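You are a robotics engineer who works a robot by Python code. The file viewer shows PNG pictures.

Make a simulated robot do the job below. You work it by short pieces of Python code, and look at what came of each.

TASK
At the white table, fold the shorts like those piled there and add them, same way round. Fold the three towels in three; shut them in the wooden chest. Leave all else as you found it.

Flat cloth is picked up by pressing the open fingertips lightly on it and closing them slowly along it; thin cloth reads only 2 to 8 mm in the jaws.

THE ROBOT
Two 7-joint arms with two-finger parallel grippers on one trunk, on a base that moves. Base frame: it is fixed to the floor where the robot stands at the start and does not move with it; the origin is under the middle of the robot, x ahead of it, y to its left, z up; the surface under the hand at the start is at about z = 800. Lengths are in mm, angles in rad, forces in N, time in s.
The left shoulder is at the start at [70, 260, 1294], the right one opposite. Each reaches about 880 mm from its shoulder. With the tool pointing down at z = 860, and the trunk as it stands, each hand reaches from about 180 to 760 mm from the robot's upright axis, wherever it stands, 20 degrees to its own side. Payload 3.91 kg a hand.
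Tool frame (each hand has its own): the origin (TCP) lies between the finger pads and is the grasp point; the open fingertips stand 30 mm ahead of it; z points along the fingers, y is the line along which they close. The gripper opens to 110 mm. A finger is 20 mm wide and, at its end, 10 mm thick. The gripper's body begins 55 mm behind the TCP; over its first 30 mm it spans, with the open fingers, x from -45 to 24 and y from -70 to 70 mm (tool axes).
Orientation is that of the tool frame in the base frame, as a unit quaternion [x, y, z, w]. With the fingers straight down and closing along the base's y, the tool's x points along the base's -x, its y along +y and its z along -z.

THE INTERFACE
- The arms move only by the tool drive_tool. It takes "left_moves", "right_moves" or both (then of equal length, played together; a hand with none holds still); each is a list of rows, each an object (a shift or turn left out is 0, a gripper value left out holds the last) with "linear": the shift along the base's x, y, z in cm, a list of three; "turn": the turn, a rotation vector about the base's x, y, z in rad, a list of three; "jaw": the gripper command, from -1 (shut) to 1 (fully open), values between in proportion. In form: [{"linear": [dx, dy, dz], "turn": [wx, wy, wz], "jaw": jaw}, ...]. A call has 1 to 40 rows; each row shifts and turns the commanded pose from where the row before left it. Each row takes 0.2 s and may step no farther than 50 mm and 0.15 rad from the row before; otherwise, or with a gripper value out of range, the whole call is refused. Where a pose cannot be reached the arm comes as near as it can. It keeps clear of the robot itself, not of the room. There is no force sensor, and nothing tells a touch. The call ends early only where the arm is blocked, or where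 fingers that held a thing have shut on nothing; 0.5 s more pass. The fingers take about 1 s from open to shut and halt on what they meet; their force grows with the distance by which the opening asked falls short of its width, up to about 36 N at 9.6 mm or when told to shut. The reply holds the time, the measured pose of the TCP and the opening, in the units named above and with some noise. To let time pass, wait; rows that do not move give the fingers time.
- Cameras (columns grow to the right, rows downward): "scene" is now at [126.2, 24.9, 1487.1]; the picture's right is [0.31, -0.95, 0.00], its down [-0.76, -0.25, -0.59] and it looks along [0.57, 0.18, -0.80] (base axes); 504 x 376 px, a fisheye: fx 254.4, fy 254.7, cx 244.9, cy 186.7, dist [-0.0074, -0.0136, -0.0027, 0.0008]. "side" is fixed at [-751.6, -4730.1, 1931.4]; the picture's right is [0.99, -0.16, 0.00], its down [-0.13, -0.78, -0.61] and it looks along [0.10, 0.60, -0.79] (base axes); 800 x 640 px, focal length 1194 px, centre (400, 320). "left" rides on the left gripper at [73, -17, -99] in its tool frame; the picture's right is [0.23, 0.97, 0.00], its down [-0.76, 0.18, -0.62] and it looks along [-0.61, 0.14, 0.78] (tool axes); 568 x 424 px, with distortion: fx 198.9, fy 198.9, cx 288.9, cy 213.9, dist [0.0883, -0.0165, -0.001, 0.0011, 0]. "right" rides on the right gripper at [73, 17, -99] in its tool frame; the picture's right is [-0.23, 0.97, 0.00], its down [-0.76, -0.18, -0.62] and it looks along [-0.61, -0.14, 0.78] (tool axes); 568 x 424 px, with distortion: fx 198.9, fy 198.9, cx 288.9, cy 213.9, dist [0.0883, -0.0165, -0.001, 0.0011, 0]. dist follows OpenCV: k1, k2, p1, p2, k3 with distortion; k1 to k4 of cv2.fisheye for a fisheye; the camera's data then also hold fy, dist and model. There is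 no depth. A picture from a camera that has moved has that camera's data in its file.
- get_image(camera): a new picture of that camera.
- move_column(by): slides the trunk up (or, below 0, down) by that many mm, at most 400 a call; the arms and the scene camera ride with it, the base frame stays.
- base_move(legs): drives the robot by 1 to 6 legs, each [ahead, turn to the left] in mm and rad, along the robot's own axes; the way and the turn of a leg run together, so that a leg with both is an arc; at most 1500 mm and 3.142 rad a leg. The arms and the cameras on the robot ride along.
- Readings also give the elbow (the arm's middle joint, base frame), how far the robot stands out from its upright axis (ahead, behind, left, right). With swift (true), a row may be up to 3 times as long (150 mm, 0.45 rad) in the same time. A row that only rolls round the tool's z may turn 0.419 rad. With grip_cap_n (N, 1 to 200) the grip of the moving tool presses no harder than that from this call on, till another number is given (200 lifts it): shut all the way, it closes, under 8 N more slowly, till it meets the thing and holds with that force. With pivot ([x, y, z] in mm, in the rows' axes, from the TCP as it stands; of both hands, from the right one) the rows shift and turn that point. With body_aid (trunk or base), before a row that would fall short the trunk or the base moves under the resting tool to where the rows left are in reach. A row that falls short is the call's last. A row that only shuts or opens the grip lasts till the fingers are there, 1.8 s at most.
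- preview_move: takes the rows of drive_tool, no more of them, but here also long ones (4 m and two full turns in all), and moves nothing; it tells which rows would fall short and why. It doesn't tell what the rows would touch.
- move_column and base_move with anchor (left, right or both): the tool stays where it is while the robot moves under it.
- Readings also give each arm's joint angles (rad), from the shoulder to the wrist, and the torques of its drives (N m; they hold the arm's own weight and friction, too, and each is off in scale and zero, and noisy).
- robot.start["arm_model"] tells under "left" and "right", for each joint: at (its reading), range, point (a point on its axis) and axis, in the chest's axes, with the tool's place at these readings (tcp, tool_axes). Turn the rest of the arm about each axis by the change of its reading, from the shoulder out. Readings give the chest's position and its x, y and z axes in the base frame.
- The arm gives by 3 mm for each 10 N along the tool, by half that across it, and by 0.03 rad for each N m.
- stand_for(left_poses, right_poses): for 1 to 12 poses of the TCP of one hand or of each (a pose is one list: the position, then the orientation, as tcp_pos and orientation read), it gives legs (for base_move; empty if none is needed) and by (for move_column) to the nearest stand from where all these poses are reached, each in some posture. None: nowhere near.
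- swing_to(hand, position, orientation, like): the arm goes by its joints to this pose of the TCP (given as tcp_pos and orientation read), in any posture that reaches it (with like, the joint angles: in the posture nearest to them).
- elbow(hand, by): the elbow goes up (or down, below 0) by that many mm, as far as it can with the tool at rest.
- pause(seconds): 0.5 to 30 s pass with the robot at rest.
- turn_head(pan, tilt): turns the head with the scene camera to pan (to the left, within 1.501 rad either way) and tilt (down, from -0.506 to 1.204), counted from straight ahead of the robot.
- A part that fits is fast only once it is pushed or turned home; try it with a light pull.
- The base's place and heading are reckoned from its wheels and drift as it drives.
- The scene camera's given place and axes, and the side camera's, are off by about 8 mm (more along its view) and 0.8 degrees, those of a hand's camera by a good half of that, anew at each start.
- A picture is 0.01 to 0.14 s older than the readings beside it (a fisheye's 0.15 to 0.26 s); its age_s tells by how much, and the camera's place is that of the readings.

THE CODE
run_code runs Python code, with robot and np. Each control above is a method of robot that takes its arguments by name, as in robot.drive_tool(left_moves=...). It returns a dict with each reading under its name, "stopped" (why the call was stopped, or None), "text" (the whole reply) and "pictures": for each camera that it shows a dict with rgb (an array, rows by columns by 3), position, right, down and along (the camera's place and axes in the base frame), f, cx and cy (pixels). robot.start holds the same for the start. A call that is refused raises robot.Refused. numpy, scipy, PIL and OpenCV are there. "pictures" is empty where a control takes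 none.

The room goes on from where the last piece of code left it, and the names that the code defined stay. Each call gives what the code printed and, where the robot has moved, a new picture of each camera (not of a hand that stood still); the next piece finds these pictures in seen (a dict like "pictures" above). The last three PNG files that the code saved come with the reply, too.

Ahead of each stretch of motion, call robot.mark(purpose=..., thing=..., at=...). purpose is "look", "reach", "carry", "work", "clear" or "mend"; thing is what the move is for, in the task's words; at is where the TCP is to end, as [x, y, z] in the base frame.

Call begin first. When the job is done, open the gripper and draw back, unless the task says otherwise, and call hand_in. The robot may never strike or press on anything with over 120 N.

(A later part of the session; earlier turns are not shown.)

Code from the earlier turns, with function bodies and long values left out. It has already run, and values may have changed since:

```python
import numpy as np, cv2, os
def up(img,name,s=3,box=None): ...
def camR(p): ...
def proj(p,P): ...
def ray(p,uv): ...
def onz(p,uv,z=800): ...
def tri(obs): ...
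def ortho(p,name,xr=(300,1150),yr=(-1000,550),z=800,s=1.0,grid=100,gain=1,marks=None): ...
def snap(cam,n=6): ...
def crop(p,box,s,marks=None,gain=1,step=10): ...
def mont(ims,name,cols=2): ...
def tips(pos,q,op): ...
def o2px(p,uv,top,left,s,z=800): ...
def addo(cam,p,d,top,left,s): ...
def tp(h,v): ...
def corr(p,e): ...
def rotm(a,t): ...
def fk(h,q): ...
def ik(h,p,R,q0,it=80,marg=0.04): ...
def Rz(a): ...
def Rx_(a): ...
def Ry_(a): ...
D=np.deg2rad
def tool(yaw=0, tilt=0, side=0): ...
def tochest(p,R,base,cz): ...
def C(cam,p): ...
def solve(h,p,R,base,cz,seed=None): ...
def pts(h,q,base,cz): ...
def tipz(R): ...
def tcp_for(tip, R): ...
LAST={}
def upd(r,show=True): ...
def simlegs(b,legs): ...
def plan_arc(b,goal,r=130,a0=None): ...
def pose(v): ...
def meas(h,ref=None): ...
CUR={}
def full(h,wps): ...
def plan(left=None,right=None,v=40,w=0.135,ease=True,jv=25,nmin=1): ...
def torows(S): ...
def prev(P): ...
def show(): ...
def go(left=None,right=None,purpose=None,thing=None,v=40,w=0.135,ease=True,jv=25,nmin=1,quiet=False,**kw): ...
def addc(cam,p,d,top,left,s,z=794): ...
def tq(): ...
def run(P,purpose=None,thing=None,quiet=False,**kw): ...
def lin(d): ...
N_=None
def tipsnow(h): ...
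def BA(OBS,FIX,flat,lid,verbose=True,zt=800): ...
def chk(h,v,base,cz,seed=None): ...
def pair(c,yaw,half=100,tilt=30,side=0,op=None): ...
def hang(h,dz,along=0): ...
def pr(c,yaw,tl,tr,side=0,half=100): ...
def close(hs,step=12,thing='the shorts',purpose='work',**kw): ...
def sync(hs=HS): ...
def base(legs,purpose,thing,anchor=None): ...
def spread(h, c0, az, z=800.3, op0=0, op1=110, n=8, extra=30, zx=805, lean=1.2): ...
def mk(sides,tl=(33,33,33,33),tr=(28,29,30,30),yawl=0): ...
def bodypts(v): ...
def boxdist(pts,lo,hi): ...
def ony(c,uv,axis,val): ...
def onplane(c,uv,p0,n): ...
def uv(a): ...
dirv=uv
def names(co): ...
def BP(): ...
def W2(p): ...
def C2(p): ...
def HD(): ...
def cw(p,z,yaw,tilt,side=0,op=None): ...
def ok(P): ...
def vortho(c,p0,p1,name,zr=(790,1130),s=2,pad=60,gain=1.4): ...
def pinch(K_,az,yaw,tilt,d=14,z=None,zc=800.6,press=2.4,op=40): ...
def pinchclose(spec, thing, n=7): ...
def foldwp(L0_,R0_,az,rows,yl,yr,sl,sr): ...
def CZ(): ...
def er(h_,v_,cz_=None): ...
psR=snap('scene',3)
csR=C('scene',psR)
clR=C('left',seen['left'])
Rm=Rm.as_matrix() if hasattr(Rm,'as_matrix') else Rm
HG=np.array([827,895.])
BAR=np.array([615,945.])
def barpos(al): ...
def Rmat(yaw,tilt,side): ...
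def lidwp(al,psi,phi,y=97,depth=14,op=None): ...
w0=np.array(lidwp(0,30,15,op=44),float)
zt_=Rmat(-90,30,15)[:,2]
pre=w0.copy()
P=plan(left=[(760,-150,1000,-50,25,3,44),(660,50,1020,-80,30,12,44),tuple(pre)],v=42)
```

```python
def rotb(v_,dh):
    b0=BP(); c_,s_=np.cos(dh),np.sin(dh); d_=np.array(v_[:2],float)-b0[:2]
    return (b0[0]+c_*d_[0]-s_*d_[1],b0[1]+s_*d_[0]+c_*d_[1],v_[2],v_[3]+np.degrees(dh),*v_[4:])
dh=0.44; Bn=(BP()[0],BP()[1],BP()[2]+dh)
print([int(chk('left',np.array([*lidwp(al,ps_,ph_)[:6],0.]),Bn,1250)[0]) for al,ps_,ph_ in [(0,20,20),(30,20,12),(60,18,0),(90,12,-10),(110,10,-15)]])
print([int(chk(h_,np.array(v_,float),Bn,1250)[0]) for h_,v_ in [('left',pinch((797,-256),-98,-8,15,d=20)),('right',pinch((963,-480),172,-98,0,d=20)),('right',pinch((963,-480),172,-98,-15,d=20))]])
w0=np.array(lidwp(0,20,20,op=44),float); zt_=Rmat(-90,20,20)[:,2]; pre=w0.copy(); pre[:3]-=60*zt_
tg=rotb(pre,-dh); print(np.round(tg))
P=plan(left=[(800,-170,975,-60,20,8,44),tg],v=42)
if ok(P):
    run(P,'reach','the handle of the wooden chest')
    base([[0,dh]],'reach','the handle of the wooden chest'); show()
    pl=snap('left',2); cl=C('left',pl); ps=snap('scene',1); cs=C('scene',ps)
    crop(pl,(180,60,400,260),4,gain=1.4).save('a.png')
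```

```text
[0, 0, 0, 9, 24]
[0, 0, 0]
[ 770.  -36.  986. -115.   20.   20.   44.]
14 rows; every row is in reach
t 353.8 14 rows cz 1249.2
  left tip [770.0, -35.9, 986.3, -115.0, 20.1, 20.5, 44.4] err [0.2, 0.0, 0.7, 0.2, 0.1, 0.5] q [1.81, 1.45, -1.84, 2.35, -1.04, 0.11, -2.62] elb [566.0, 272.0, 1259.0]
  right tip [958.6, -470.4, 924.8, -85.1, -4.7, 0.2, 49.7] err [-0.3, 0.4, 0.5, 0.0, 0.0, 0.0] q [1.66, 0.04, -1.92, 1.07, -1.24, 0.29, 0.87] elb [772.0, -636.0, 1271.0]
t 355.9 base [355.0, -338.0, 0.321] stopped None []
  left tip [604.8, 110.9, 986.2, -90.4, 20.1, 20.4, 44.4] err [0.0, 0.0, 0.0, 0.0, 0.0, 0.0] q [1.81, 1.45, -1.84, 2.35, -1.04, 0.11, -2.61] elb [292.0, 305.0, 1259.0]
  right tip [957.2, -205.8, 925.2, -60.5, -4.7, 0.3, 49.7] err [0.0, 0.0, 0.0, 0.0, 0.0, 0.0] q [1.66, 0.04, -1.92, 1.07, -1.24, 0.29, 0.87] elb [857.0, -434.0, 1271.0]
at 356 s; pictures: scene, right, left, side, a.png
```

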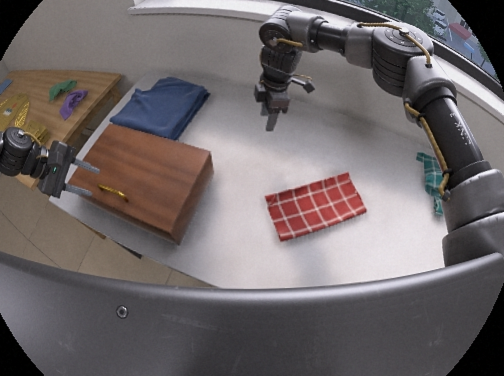

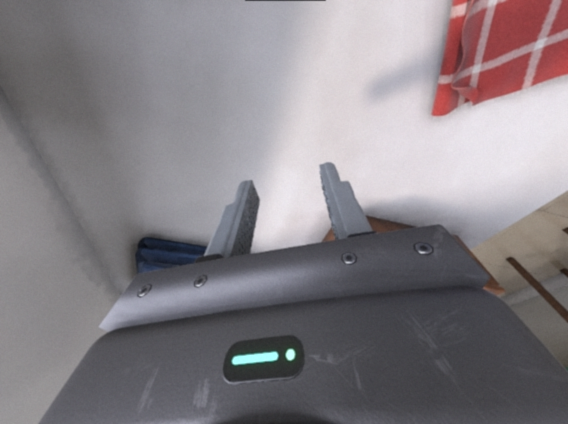

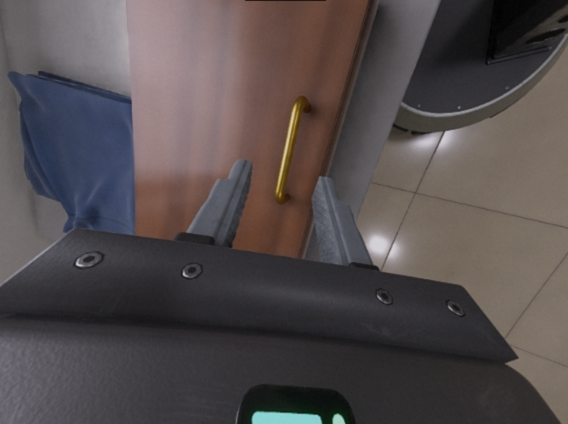

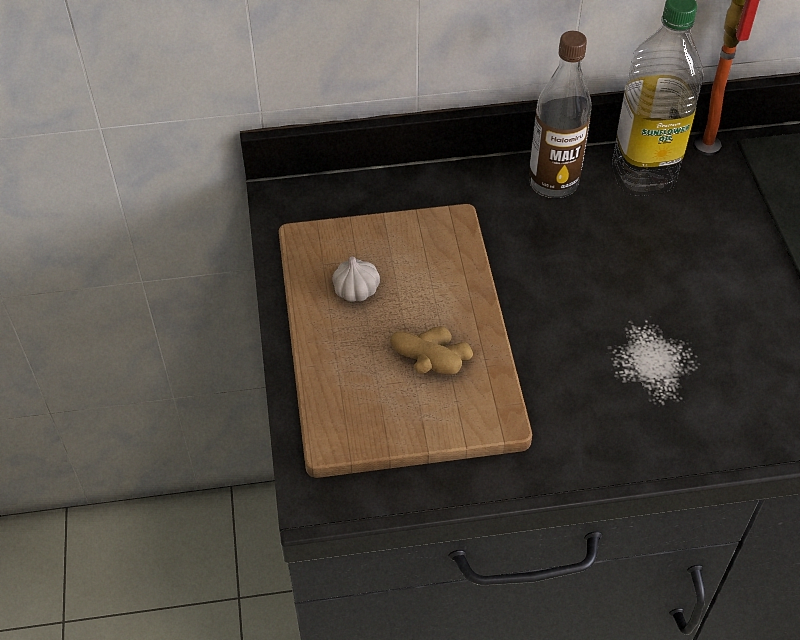

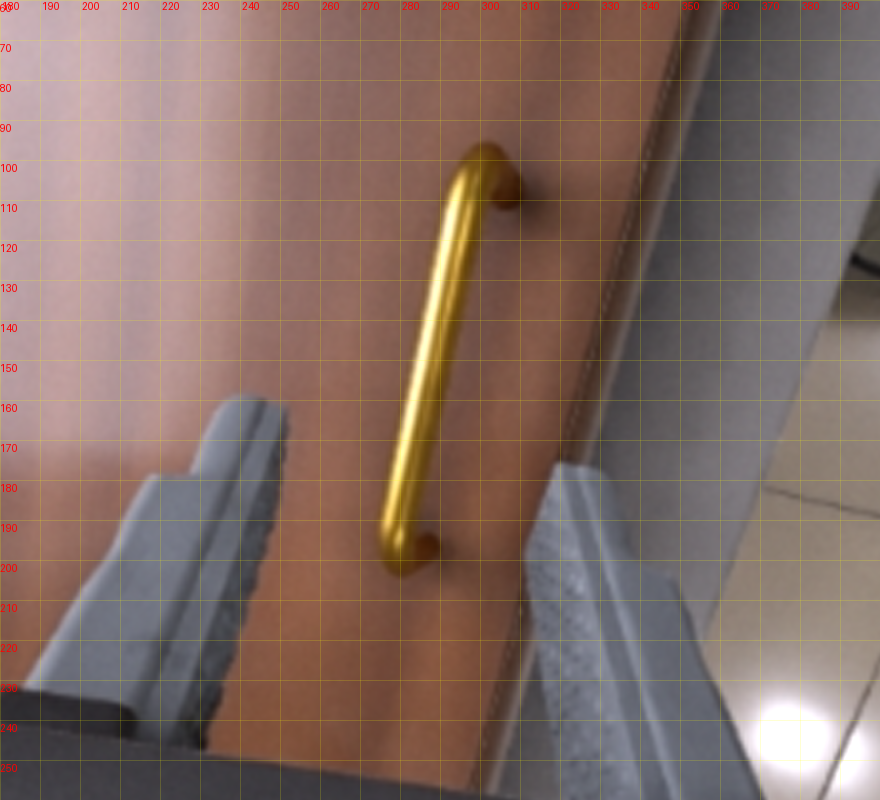

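```python
pa=onz(cl,(307,108.5),906)[0]; pb=onz(cl,(286.5,197),906)[0]; print('posts',pa,pb)
for z_ in (935,940,945,950):
    print(z_,np.round([onz(cl,u_,z_)[0][:2] for u_ in [(295.5,112),(288,148),(279.5,188)]],1).tolist())
print('front edge',np.round([onz(cl,u_,906)[0][:2] for u_ in [(350.5,60),(335,118),(320,172),(298,255)]],1).tolist())
print('back edge',np.round([onz(cl,u_,906)[0][:2] for u_ in [(127,10),(131,100),(134,200)]],1).tolist())
ortho(cl,'a.png',xr=(560,860),yr=(-100,250),z=906,s=2.5,grid=20,gain=1.4)
ortho(cs,'b.png',xr=(540,880),yr=(-130,330),z=906,s=2,grid=20,gain=1.3)
crop(ps,(150,130,230,255),7,gain=1.6).save('c.png')
```

```text
posts [617.643355    49.38954077 906.        ] [619.43709835 138.87808741 906.        ]
935 [[619.9, 58.9], [620.3, 88.1], [620.9, 125.4]]
940 [[618.4, 59.7], [618.8, 88.2], [619.4, 124.4]]
945 [[617.0, 60.6], [617.4, 88.2], [618.0, 123.5]]
950 [[615.5, 61.4], [615.9, 88.3], [616.5, 122.5]]
front edge [[589.0, 8.8], [589.1, 53.2], [589.9, 104.0], [590.9, 203.4]]
back edge [[825.1, -4.8], [827.2, 77.0], [829.2, 200.2]]
at 356 s; pictures: a.png, b.png, c.png
```

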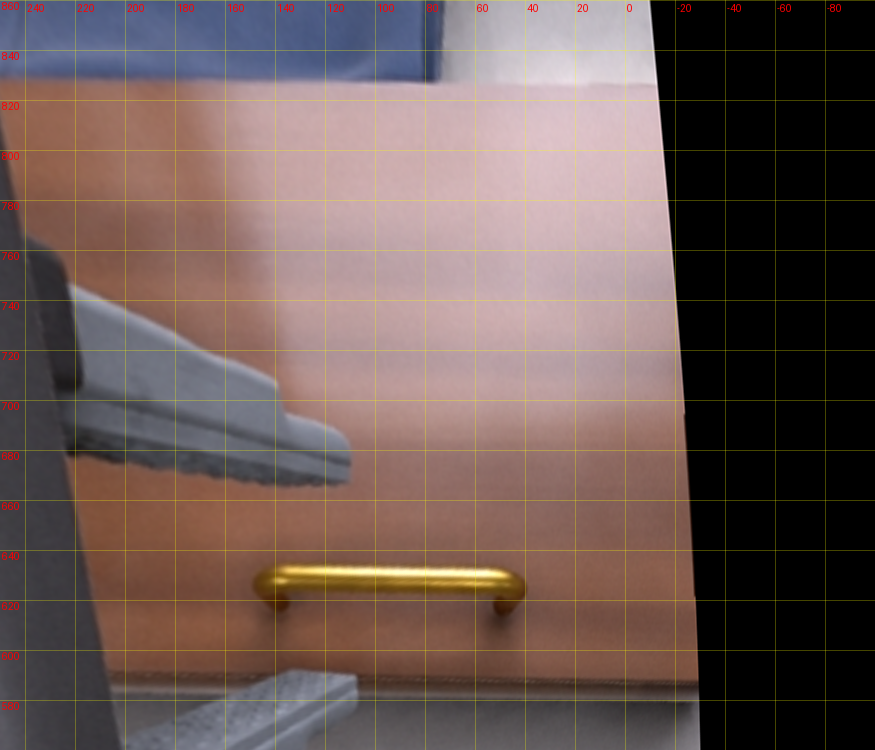

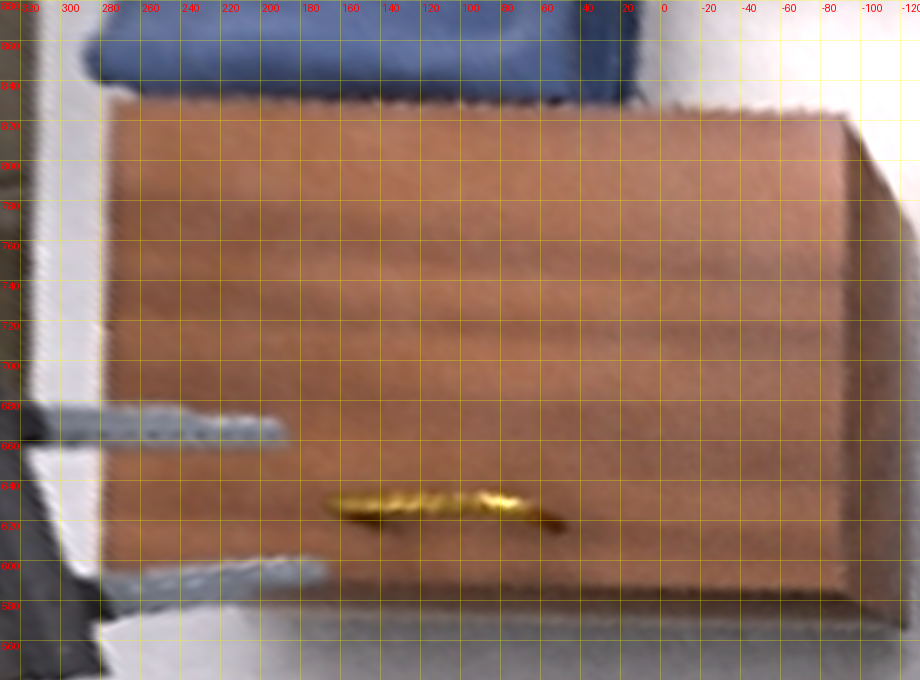

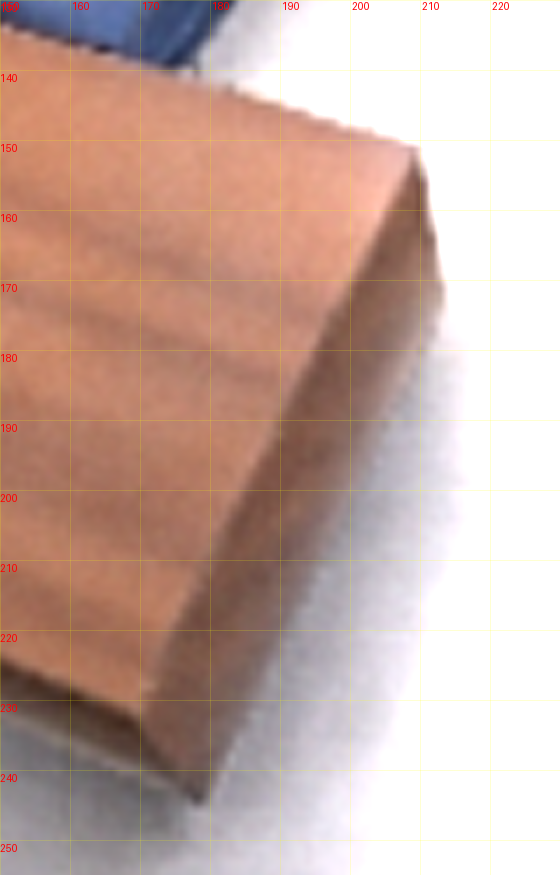

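```python
HG=np.array([830,895.]); BAR=np.array([618.5,941.]); BY=94.; CY=-1.0
def lidwp(al,psi,phi,depth=15,op=None):
    p_=barpos(al); y_=BY+np.tan(D(CY))*(p_[0]-BAR[0]); t_=np.array([p_[0],y_,p_[1]])+depth*Rmat(-90+CY,psi,phi)[:,2]
    return (*t_,-90+CY,psi,phi,op)
print([er('left',lidwp(al,ps_,ph_)) for al,ps_,ph_ in [(60,20,8),(80,20,4),(95,20,0),(105,20,0),(110,20,0),(110,25,0)]])
P=plan(left=[lidwp(0,20,20,op=36)],v=22)
if ok(P):
    run(P,'reach','the handle of the wooden chest')
    go(left=[(N_,N_,N_,N_,N_,N_,0)],purpose='work',thing='the handle of the wooden chest',jv=110)
    if 5<LAST['left_opening']<14:
        run(lin({'left':[lidwp(al,20,20-al*0.2,op=0) for al in (1,2.5,5,8,11.5,15)]}),'work','open the lid of the wooden chest')
```

```text
[0, 0, 0, 0, 5, 5]
5 rows; every row is in reach
t 357.2 5 rows cz 1249.2
  left tip [623.6, 88.0, 927.5, -90.9, 20.1, 20.3, 35.3] err [0.4, -0.8, -0.3, 0.1, 0.1, 0.3] q [1.63, 1.34, -1.91, 2.3, -0.86, -0.06, -2.66] elb [333.0, 308.0, 1245.0]
  right tip [957.7, -206.4, 924.9, -60.5, -4.7, 0.3, 49.7] err [0.5, -0.6, -0.3, 0.0, 0.0, 0.0] q [1.66, 0.04, -1.92, 1.07, -1.24, 0.29, 0.87] elb [857.0, -434.0, 1271.0]
t 358.4 1 rows cz 1249.2
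  left tip [623.3, 88.5, 927.2, -91.2, 19.7, 19.8, 8.4] err [0.0, -0.3, -0.5, -0.2, -0.3, -0.2] q [1.63, 1.33, -1.91, 2.3, -0.88, -0.06, -2.66] elb [336.0, 308.0, 1246.0]
  right tip [957.7, -206.0, 924.9, -60.5, -4.7, 0.2, 49.7] err [0.4, -0.2, -0.3, 0.0, -0.0, -0.2] q [1.66, 0.04, -1.92, 1.07, -1.24, 0.29, 0.87] elb [857.0, -434.0, 1271.0]
t 360.0 6 rows cz 1249.2
  left tip [639.6, 88.0, 981.0, -91.3, 20.1, 16.7, 8.8] err [-2.1, -0.4, 0.3, -0.3, 0.1, -0.3] q [1.76, 1.27, -1.82, 2.28, -1.05, 0.11, -2.51] elb [358.0, 307.0, 1269.0]
  right tip [957.0, -205.5, 925.2, -60.5, -4.7, 0.3, 49.7] err [-0.2, 0.3, 0.0, 0.0, 0.0, 0.0] q [1.66, 0.04, -1.92, 1.07, -1.24, 0.29, 0.87] elb [857.0, -434.0, 1271.0]
at 360 s; pictures: scene, left, side
```

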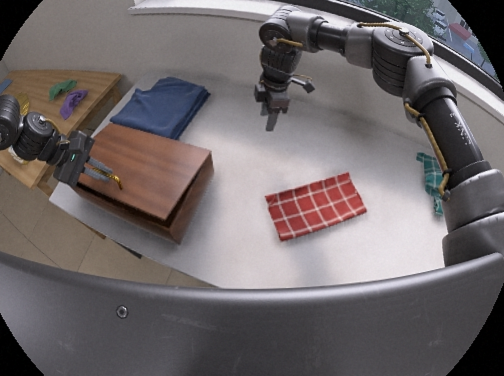

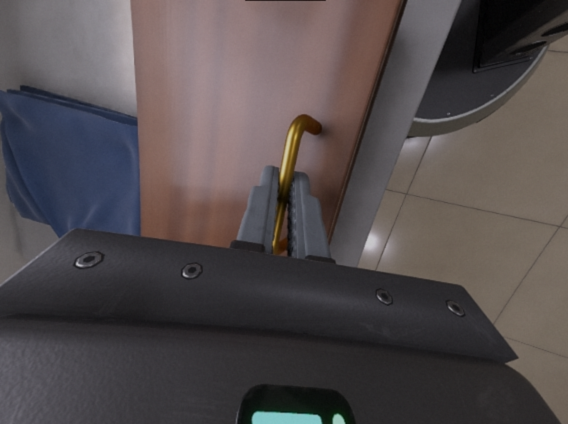

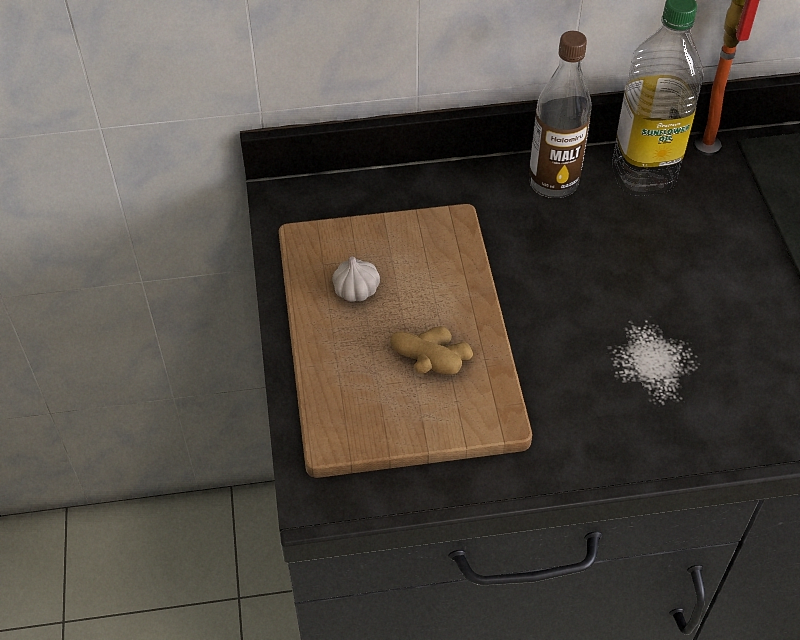

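```python
HG=np.array([830,901.])
run(lin({'left':[lidwp(al,20,20-al*0.2,op=0) for al in (18,23,29,35,41,45)]}),'work','open the lid of the wooden chest')
ps=snap('scene',1); cs=C('scene',ps); print(np.round(onz(cs,(179,245),800)))
crop(ps,(60,90,230,255),5,gain=1.6).save('c.png')
```

```text
t 361.6 6 rows cz 1247.8
  left tip [710.0, 86.6, 1066.6, -91.6, 20.1, 10.7, 8.8] err [-1.4, -0.7, 1.6, -0.6, 0.1, -0.3] q [1.96, 1.02, -1.77, 2.02, -1.22, 0.39, -2.43] elb [439.0, 286.0, 1326.0]
  right tip [957.6, -206.1, 924.8, -60.5, -4.7, 0.3, 49.7] err [0.4, -0.3, -0.4, 0.0, 0.0, 0.0] q [1.66, 0.05, -1.92, 1.07, -1.24, 0.29, 0.87] elb [857.0, -434.0, 1271.0]
[[585. -89. 800.]]
at 362 s; pictures: scene, left, side, c.png
```

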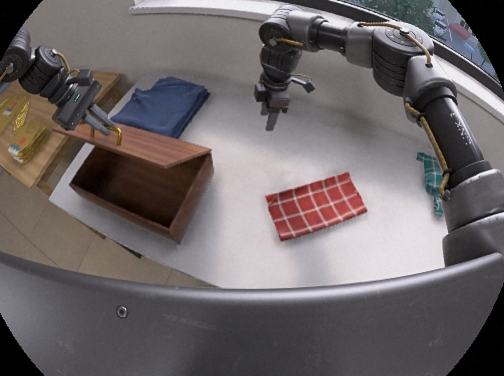

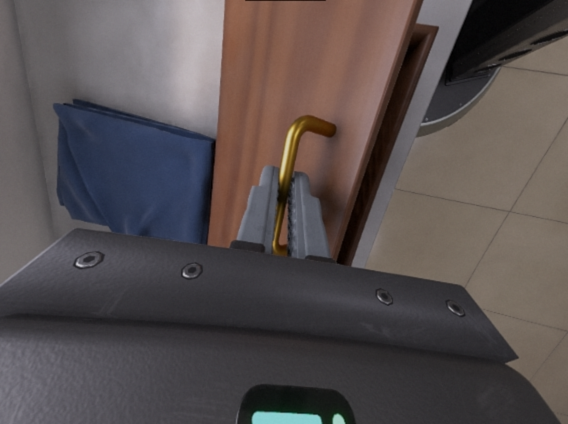

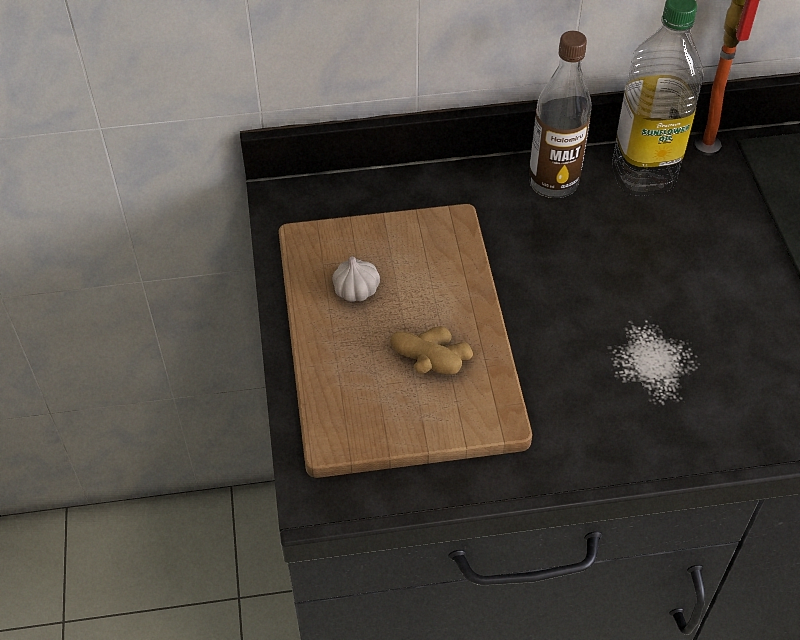

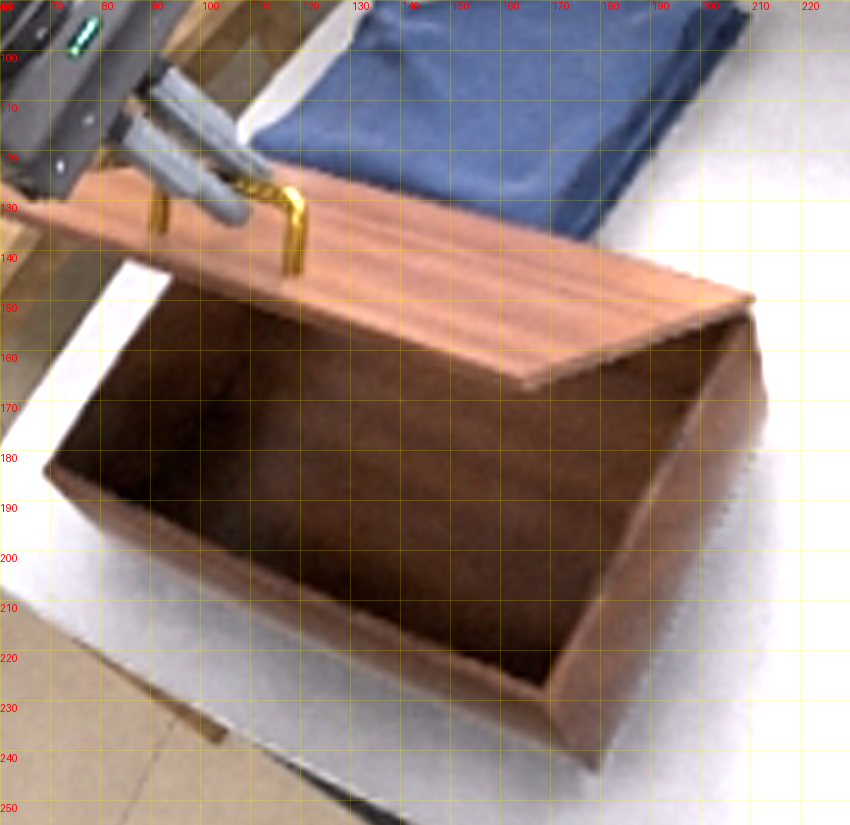

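```python
HG=np.array([829,902.5])
run(lin({'left':[lidwp(al,20,20-al*0.2,op=0) for al in (49,56,64,72,79,85,89,91)]}),'work','open the lid of the wooden chest')
print(np.round(LAST['left_joint torques'],1))
```

```text
t 363.6 8 rows cz 1248.5
  left tip [871.4, 83.4, 1100.4, -91.7, 20.1, 1.9, 8.8] err [-0.1, -1.1, 2.2, -0.7, 0.1, 0.1] q [2.04, 0.41, -2.19, 1.14, -1.17, 0.88, -2.71] elb [607.0, 153.0, 1393.0]
  right tip [957.5, -206.6, 924.9, -60.5, -4.7, 0.3, 49.7] err [0.3, -0.8, -0.3, 0.0, 0.0, 0.0] q [1.66, 0.05, -1.92, 1.07, -1.24, 0.29, 0.87] elb [857.0, -434.0, 1271.0]
[21.9 -2.   6.6 -2.4  0.4  0.3  0.4]
at 364 s; pictures: scene, left, side
```

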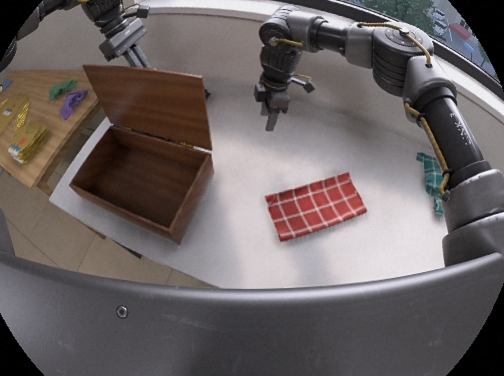

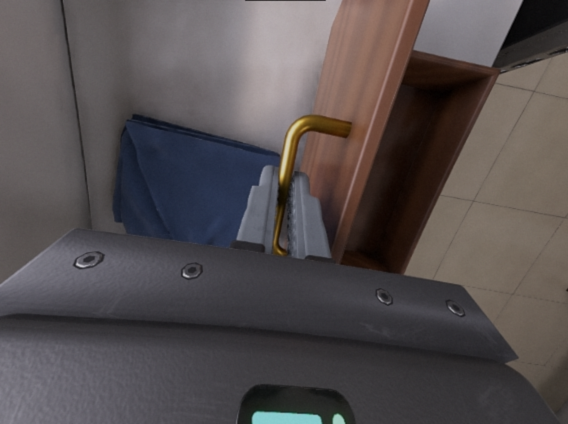

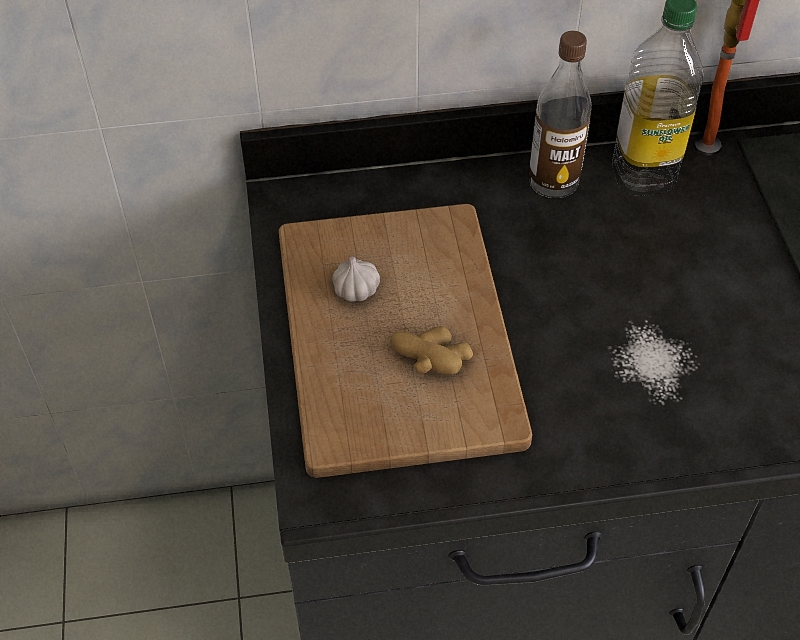

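```python
HG=np.array([829,904.])
for al in (92.7,94.4,96.1,97.8,99.5,101.2,103):
    run(lin({'left':[lidwp(al,20,2-(al-91)*0.15,op=0)]}),'work','open the lid of the wooden chest',quiet=True)
    e_=meas('left')[:3]-CUR['left'][:3]
    p_=robot.get_image(camera='scene')['pictures']['scene']['rgb'].astype(float)
    d_=np.abs(p_[215:250,160:190]-ps['rgb'][215:250,160:190]).mean()
    print(al,np.round(e_,1),round(d_,1),LAST['stopped'],np.round(LAST['left_joint torques'],1))
    if e_[0]<-1.6 or d_>7: break
```

```text
92.7 [-0.4 -1.2  1. ] 4.6 None [22.9 -2.3  6.6 -2.9  0.5  0.6  0.2]
94.4 [ 0.1 -1.2  1. ] 4.6 None [23.5 -2.3  6.9 -2.8  0.5  0.5  0.4]
96.1 [ 0.3 -1.2  1.1] 4.8 None [24.3 -2.   5.3 -3.2  0.4  0.5  0.2]
97.8 [ 0.4 -1.2  1. ] 5.4 None [23.4 -2.   5.  -2.9 -0.   0.3  0.3]
99.5 [-0.  -1.1  1.2] 5.5 None [24.8 -1.4  4.9 -4.3  0.2  0.5  0.4]
101.2 [-0.2 -1.2  1.3] 5.6 None [23.7 -1.5  4.4 -3.6 -0.1  0.2  0.4]
103 [ 0.1 -1.2  1.2] 5.8 None [23.7 -1.7  3.9 -3.1 -0.1  0.6  0.3]
at 368 s; pictures: scene, left, side
```

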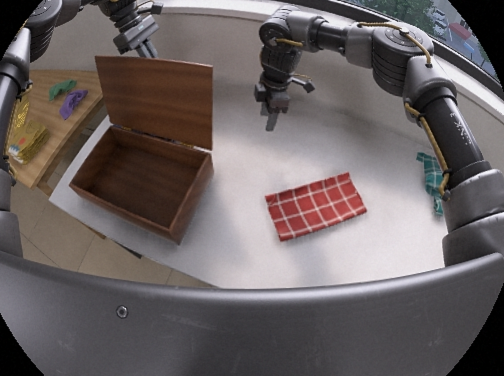

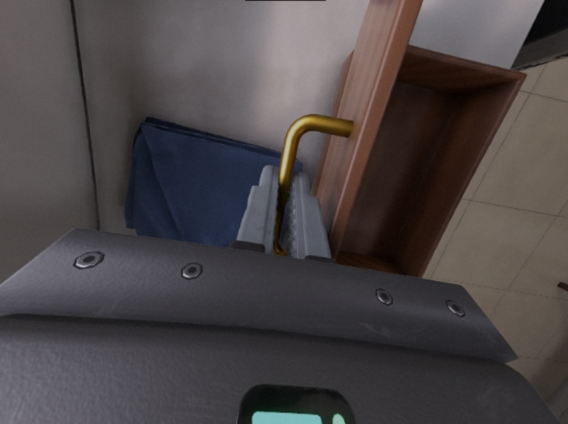

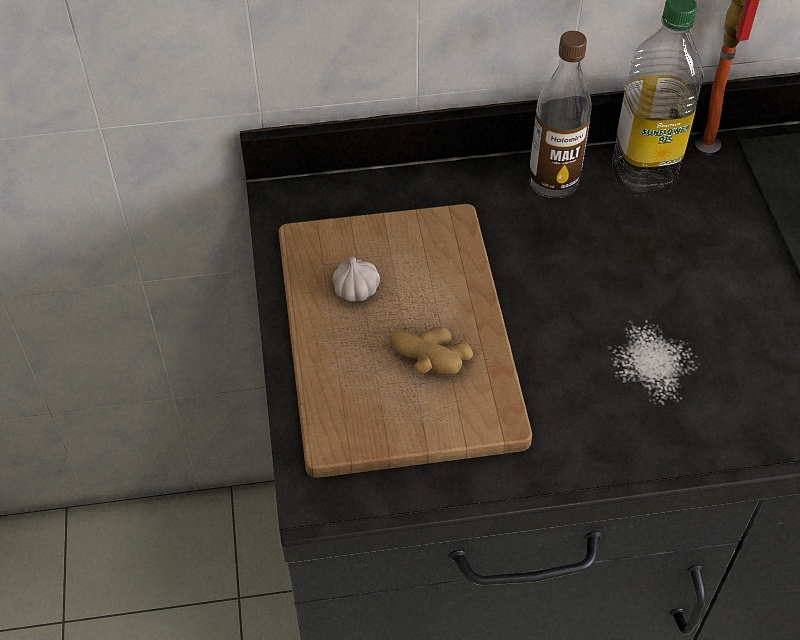

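```python
v_=CUR['left'].copy()
run(lin({'left':[(v_[0]+3,v_[1],v_[2],N_,N_,N_,16),(v_[0]+6,v_[1],v_[2]-1,N_,N_,N_,22),(v_[0]+8,v_[1],v_[2]-2,N_,N_,N_,28),(v_[0]+8,v_[1],v_[2]-2,N_,N_,N_,28)]}),'clear','the handle of the wooden chest')
pl=snap('left',1); crop(pl,(220,90,400,270),4,gain=1.6).save('a.png')
```

```text
t 369.7 4 rows cz 1248.5
  left tip [920.4, 82.6, 1084.4, -91.0, 19.9, 0.3, 28.3] err [0.0, -1.1, -0.3, -0.0, -0.1, 0.1] q [1.96, 0.18, -2.44, 0.77, -1.08, 1.16, -2.77] elb [661.0, 87.0, 1367.0]
  right tip [957.7, -206.5, 925.0, -60.5, -4.7, 0.3, 49.7] err [0.5, -0.7, -0.2, 0.0, 0.0, 0.0] q [1.66, 0.05, -1.92, 1.07, -1.24, 0.29, 0.87] elb [857.0, -434.0, 1271.0]
at 370 s; pictures: scene, left, side, a.png
```

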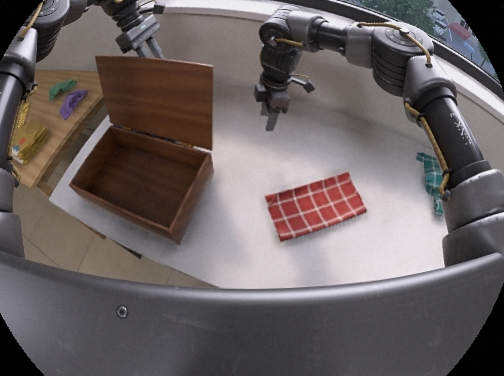

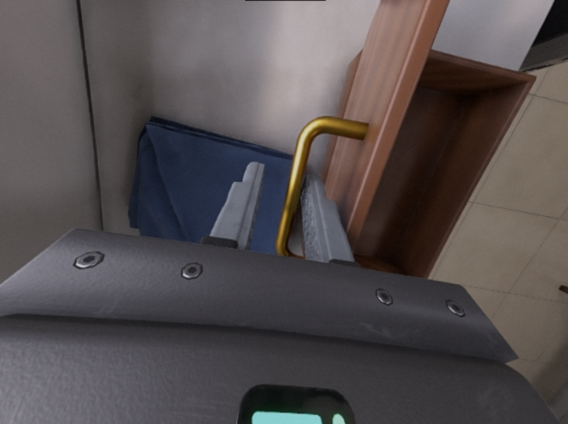

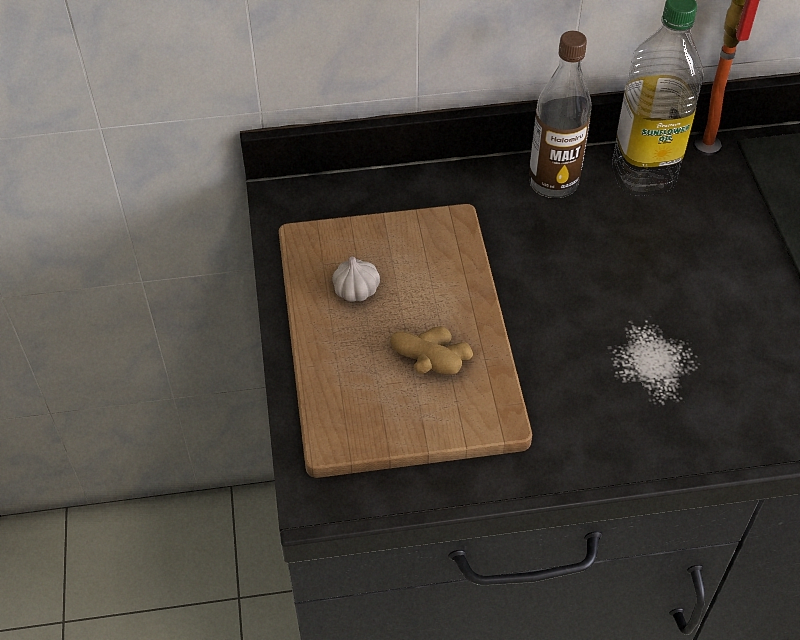

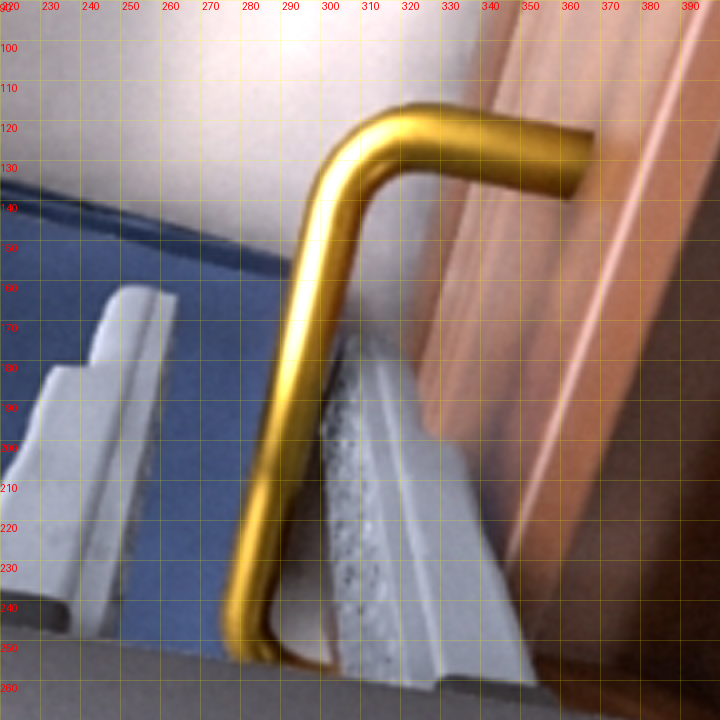

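```python
LIDOPEN=dict(bar=barpos(103),base=BP().copy(),HG=HG.copy())
ps=snap('scene',2); cs=C('scene',ps); psC=ps; csC=cs
PL=onz(cs,(265,196.5),805)[0][:2]; PR=onz(cs,(348,171.5),805)[0][:2]; print(PL,PR)
v_=CUR['left'].copy(); zt_=Rmat(*v_[3:6])[:,2]
P=plan(left=[(*(v_[:3]-45*zt_+[4,0,0]),N_,N_,N_,28),(*(v_[:3]-92*zt_+[-4,-15,0]),-86,20,0,34),(840,-40,1185,-62,18,0,48),(800,-210,1080,-35,15,0,54),pinch(PL,-98,-8,10,d=20,z=850,op=54)],
       right=[(957,-215,925,N_,N_,N_,50),(957,-250,925,-65,-4,0,52),(955,-350,915,-78,0,0,54),(950,-440,890,-90,0,0,54),pinch(PR,172,-98,0,d=20,z=850,op=54)],v=45,w=0.145)
if ok(P):
    run(P,'reach','the folded red towel')
    pl=snap('left',1); cl=C('left',pl); prr=snap('right',1); cr=C('right',prr)
    ortho(cl,'b.png',xr=(700,900),yr=(-400,-220),z=805,s=4,grid=10,gain=1.4)
    ortho(cr,'c.png',xr=(820,1000),yr=(-600,-400),z=805,s=4,grid=10,gain=1.4)
```

```text
[ 794.21539995 -260.16304798] [ 963.3577212  -485.77150105]
18 rows; left hand would fall short: row 2 (row 2: joint 3 at its end (1 is at the shoulder); short by 43.0 mm and 0.017 rad; another posture of the arm reaches the last pose; with body_aid the robot looks for a place from which the rows are in reach)
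left hand would fall short: row 2 (row 2: joint 3 at its end (1 is at the shoulder); short by 43.0 mm and 0.017 rad; another posture of the arm reaches the last pose; with body_aid the robot looks for a place from which the rows are in reach)
at 370 s; pictures: scene, side
```

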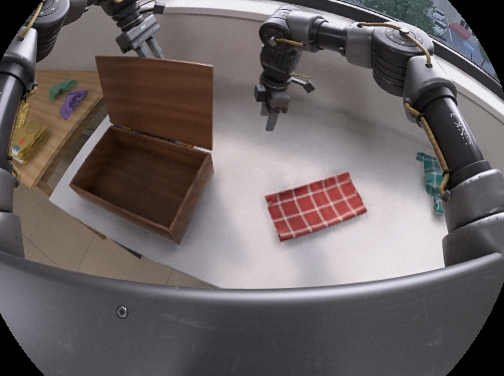

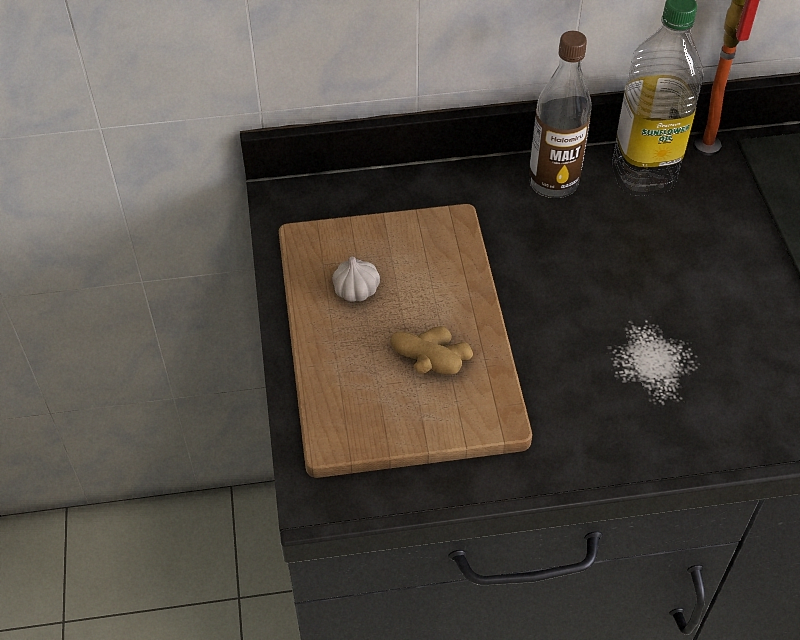

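```python
P=plan(left=[(921,76,1122,-90,13,3,28),(918,50,1166,-82,12,10,34),(845,-50,1185,-58,16,5,48),(800,-210,1080,-35,15,0,54),pinch(PL,-98,-8,10,d=20,z=850,op=54)],
       right=[(957,-215,925,N_,N_,N_,50),(957,-250,925,-65,-4,0,52),(955,-350,915,-78,0,0,54),(950,-440,890,-90,0,0,54),pinch(PR,172,-98,0,d=20,z=850,op=54)],v=45,w=0.145)
if ok(P):
    run(P,'reach','the folded red towel')
    pl=snap('left',1); cl=C('left',pl); prr=snap('right',1); cr=C('right',prr)
    ortho(cl,'b.png',xr=(700,900),yr=(-400,-220),z=805,s=4,grid=10,gain=1.4)
    ortho(cr,'c.png',xr=(820,1000),yr=(-600,-400),z=805,s=4,grid=10,gain=1.4)
```

```text
17 rows; every row is in reach
t 373.6 17 rows cz 1250.4
  left tip [795.6, -281.1, 849.4, -7.9, 10.0, 0.0, 54.2] err [0.1, -0.6, -0.6, 0.1, 0.0, 0.0] q [1.56, -0.22, -1.98, 1.61, -1.13, -0.19, -0.21] elb [716.0, -62.0, 1236.0]
  right tip [944.3, -483.8, 849.4, -97.9, -0.2, -0.2, 53.5] err [0.8, -0.8, -0.6, 0.1, -0.2, -0.2] q [1.61, 0.7, -2.04, 1.7, -1.12, -0.02, 1.44] elb [863.0, -680.0, 1247.0]
at 374 s; pictures: scene, right, left, side, b.png, c.png
```

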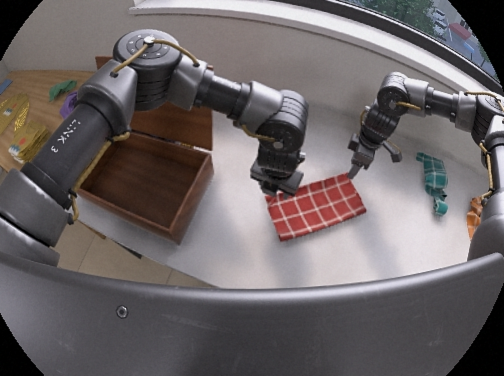

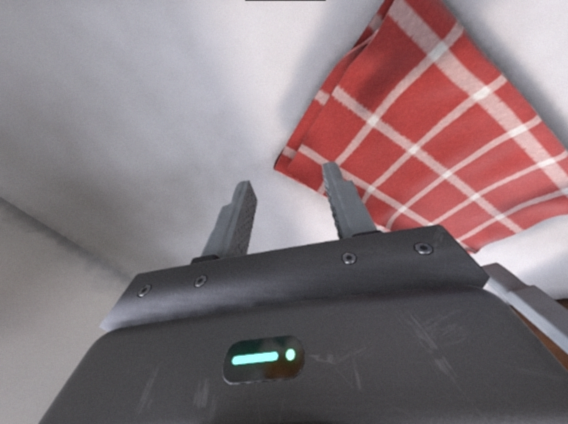

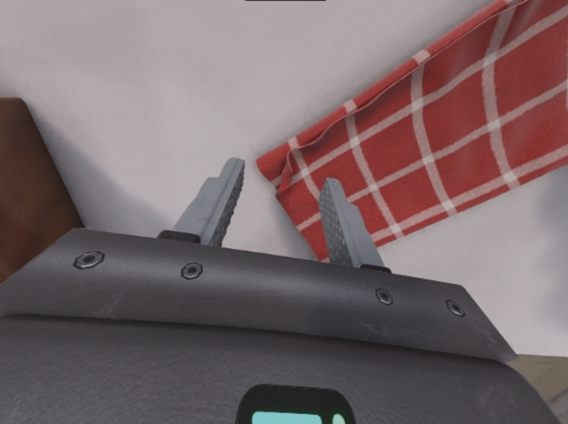

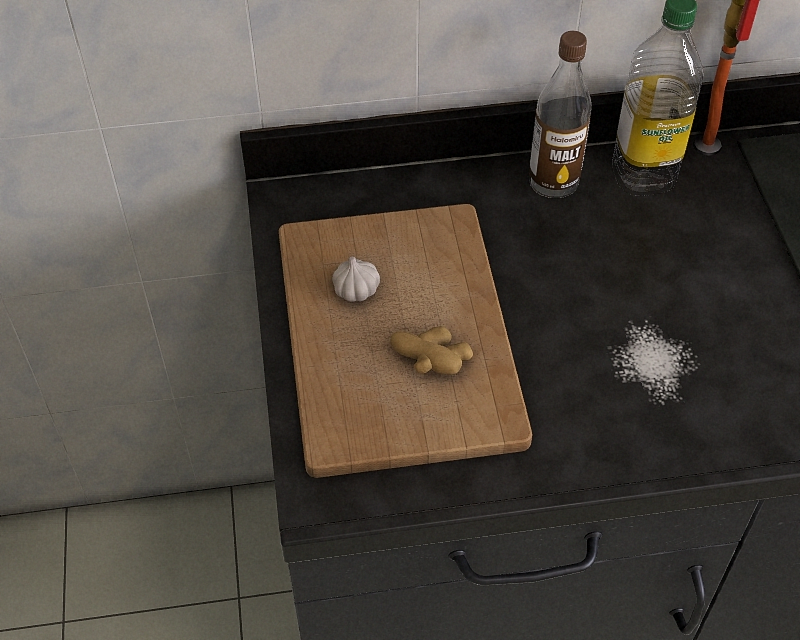

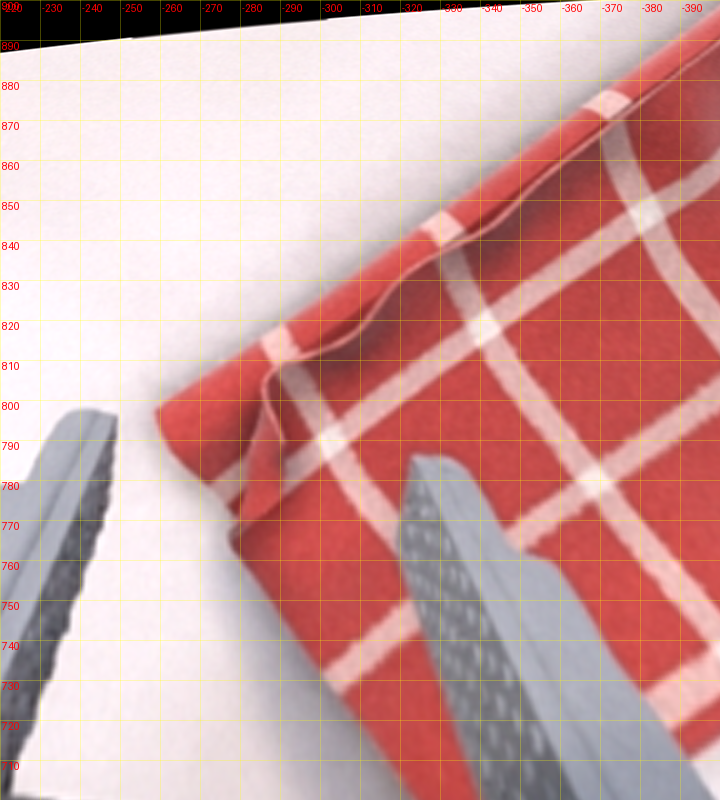

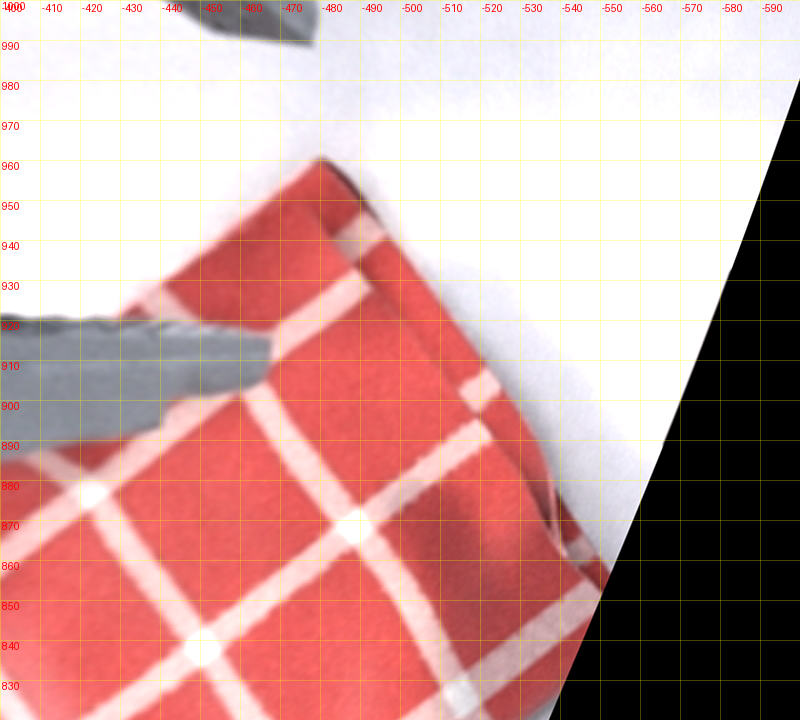

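```python
def pinchclose(spec,thing,n=8,side1=None,thick=1.5):
    d_={}
    for h_,az in spec.items():
        v0=CUR[h_].copy(); op=v0[6]; S_=[]
        cl_=dirv(v0[3]+90); cl_=cl_ if cl_@dirv(az)>0 else -cl_
        for i_ in range(1,n+1):
            v_=v0.copy(); v_[:2]+=cl_*(op/2-thick)*i_/n; v_[6]=op*(1-i_/n) if op*(1-i_/n)>=12 else 0
            if side1 is not None: v_[5]=v0[5]+(np.sign(v0[5])*side1-v0[5])*(i_/n)**2
            S_.append(v_)
        S_+= [S_[-1].copy(),S_[-1].copy()]
        d_[h_]=S_
    return run(lin(d_),'work',thing)
def sd(w_,s_): w_=list(w_); w_[5]=s_; return tuple(w_)
PL=np.array([797.5,-259.]); PR=np.array([961,-480.5])
P=plan(left=[sd(pinch(PL,-98,-8,12,d=22,op=56,zc=802,press=3),-3)],right=[sd(pinch(PR,172,-98,-10,d=22,op=56,zc=802,press=3),-3)],v=16)
if ok(P):
    run(P,'reach','the folded red towel')
    pinchclose({'left':-98,'right':172},'the folded red towel',n=10,side1=6,thick=3.5)
    L0_=CUR['left'][:2].copy(); R0_=CUR['right'][:2].copy(); print(L0_,R0_,np.linalg.norm(L0_-R0_))
    a_=dirv(-143.5); b_=dirv(126.5)
    go(left=[(*(L0_+15*a_+2*b_),850,-25,22,0,0)],right=[(*(R0_+15*a_-2*b_),850,-82,-20,0,0)],purpose='carry',thing='the folded red towel',v=20)
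```

```text
5 rows; every row is in reach
t 375.3 5 rows cz 1250.6
  left tip [798.5, -283.4, 803.8, -8.1, 12.2, -2.7, 56.7] err [-0.7, -1.9, 2.7, -0.1, 0.2, 0.3] q [1.46, -0.19, -2.03, 1.56, -1.02, -0.29, -0.3] elb [712.0, -52.0, 1197.0]
  right tip [940.6, -475.5, 803.3, -98.3, -10.0, -2.4, 56.7] err [0.8, -2.1, 2.5, -0.3, 0.0, 0.6] q [1.47, 0.78, -2.0, 1.64, -0.92, -0.02, 1.31] elb [850.0, -709.0, 1208.0]
t 377.8 12 rows cz 1248.8
  left tip [796.4, -305.4, 804.1, -8.3, 12.1, -6.2, 3.8] err [0.6, 0.3, 3.1, -0.3, 0.1, -0.2] q [1.46, -0.21, -2.03, 1.55, -0.97, -0.27, -0.3] elb [712.0, -57.0, 1194.0]
  right tip [916.8, -469.9, 804.0, -98.2, -10.2, -5.9, 3.8] err [1.3, 0.0, 3.3, -0.2, -0.2, 0.1] q [1.48, 0.78, -2.01, 1.69, -0.92, 0.02, 1.35] elb [850.0, -710.0, 1209.0]
[ 795.77364679 -305.714359  ] [ 915.52516208 -469.95399604] 203.2611221759234
t 379.3 5 rows cz 1248.8
  left tip [782.9, -314.3, 850.1, -25.0, 21.9, -0.2, 3.5] err [0.4, -1.3, 0.1, 0.0, -0.1, -0.2] q [1.57, -0.21, -2.03, 1.79, -0.98, -0.46, -0.38] elb [716.0, -58.0, 1234.0]
  right tip [904.8, -482.2, 849.8, -82.1, -20.2, -0.3, 3.8] err [0.2, -1.7, -0.2, -0.1, -0.2, -0.3] q [1.54, 0.97, -1.99, 1.85, -0.85, 0.05, 1.03] elb [820.0, -771.0, 1229.0]
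at 379 s; pictures: scene, right, left, side
```

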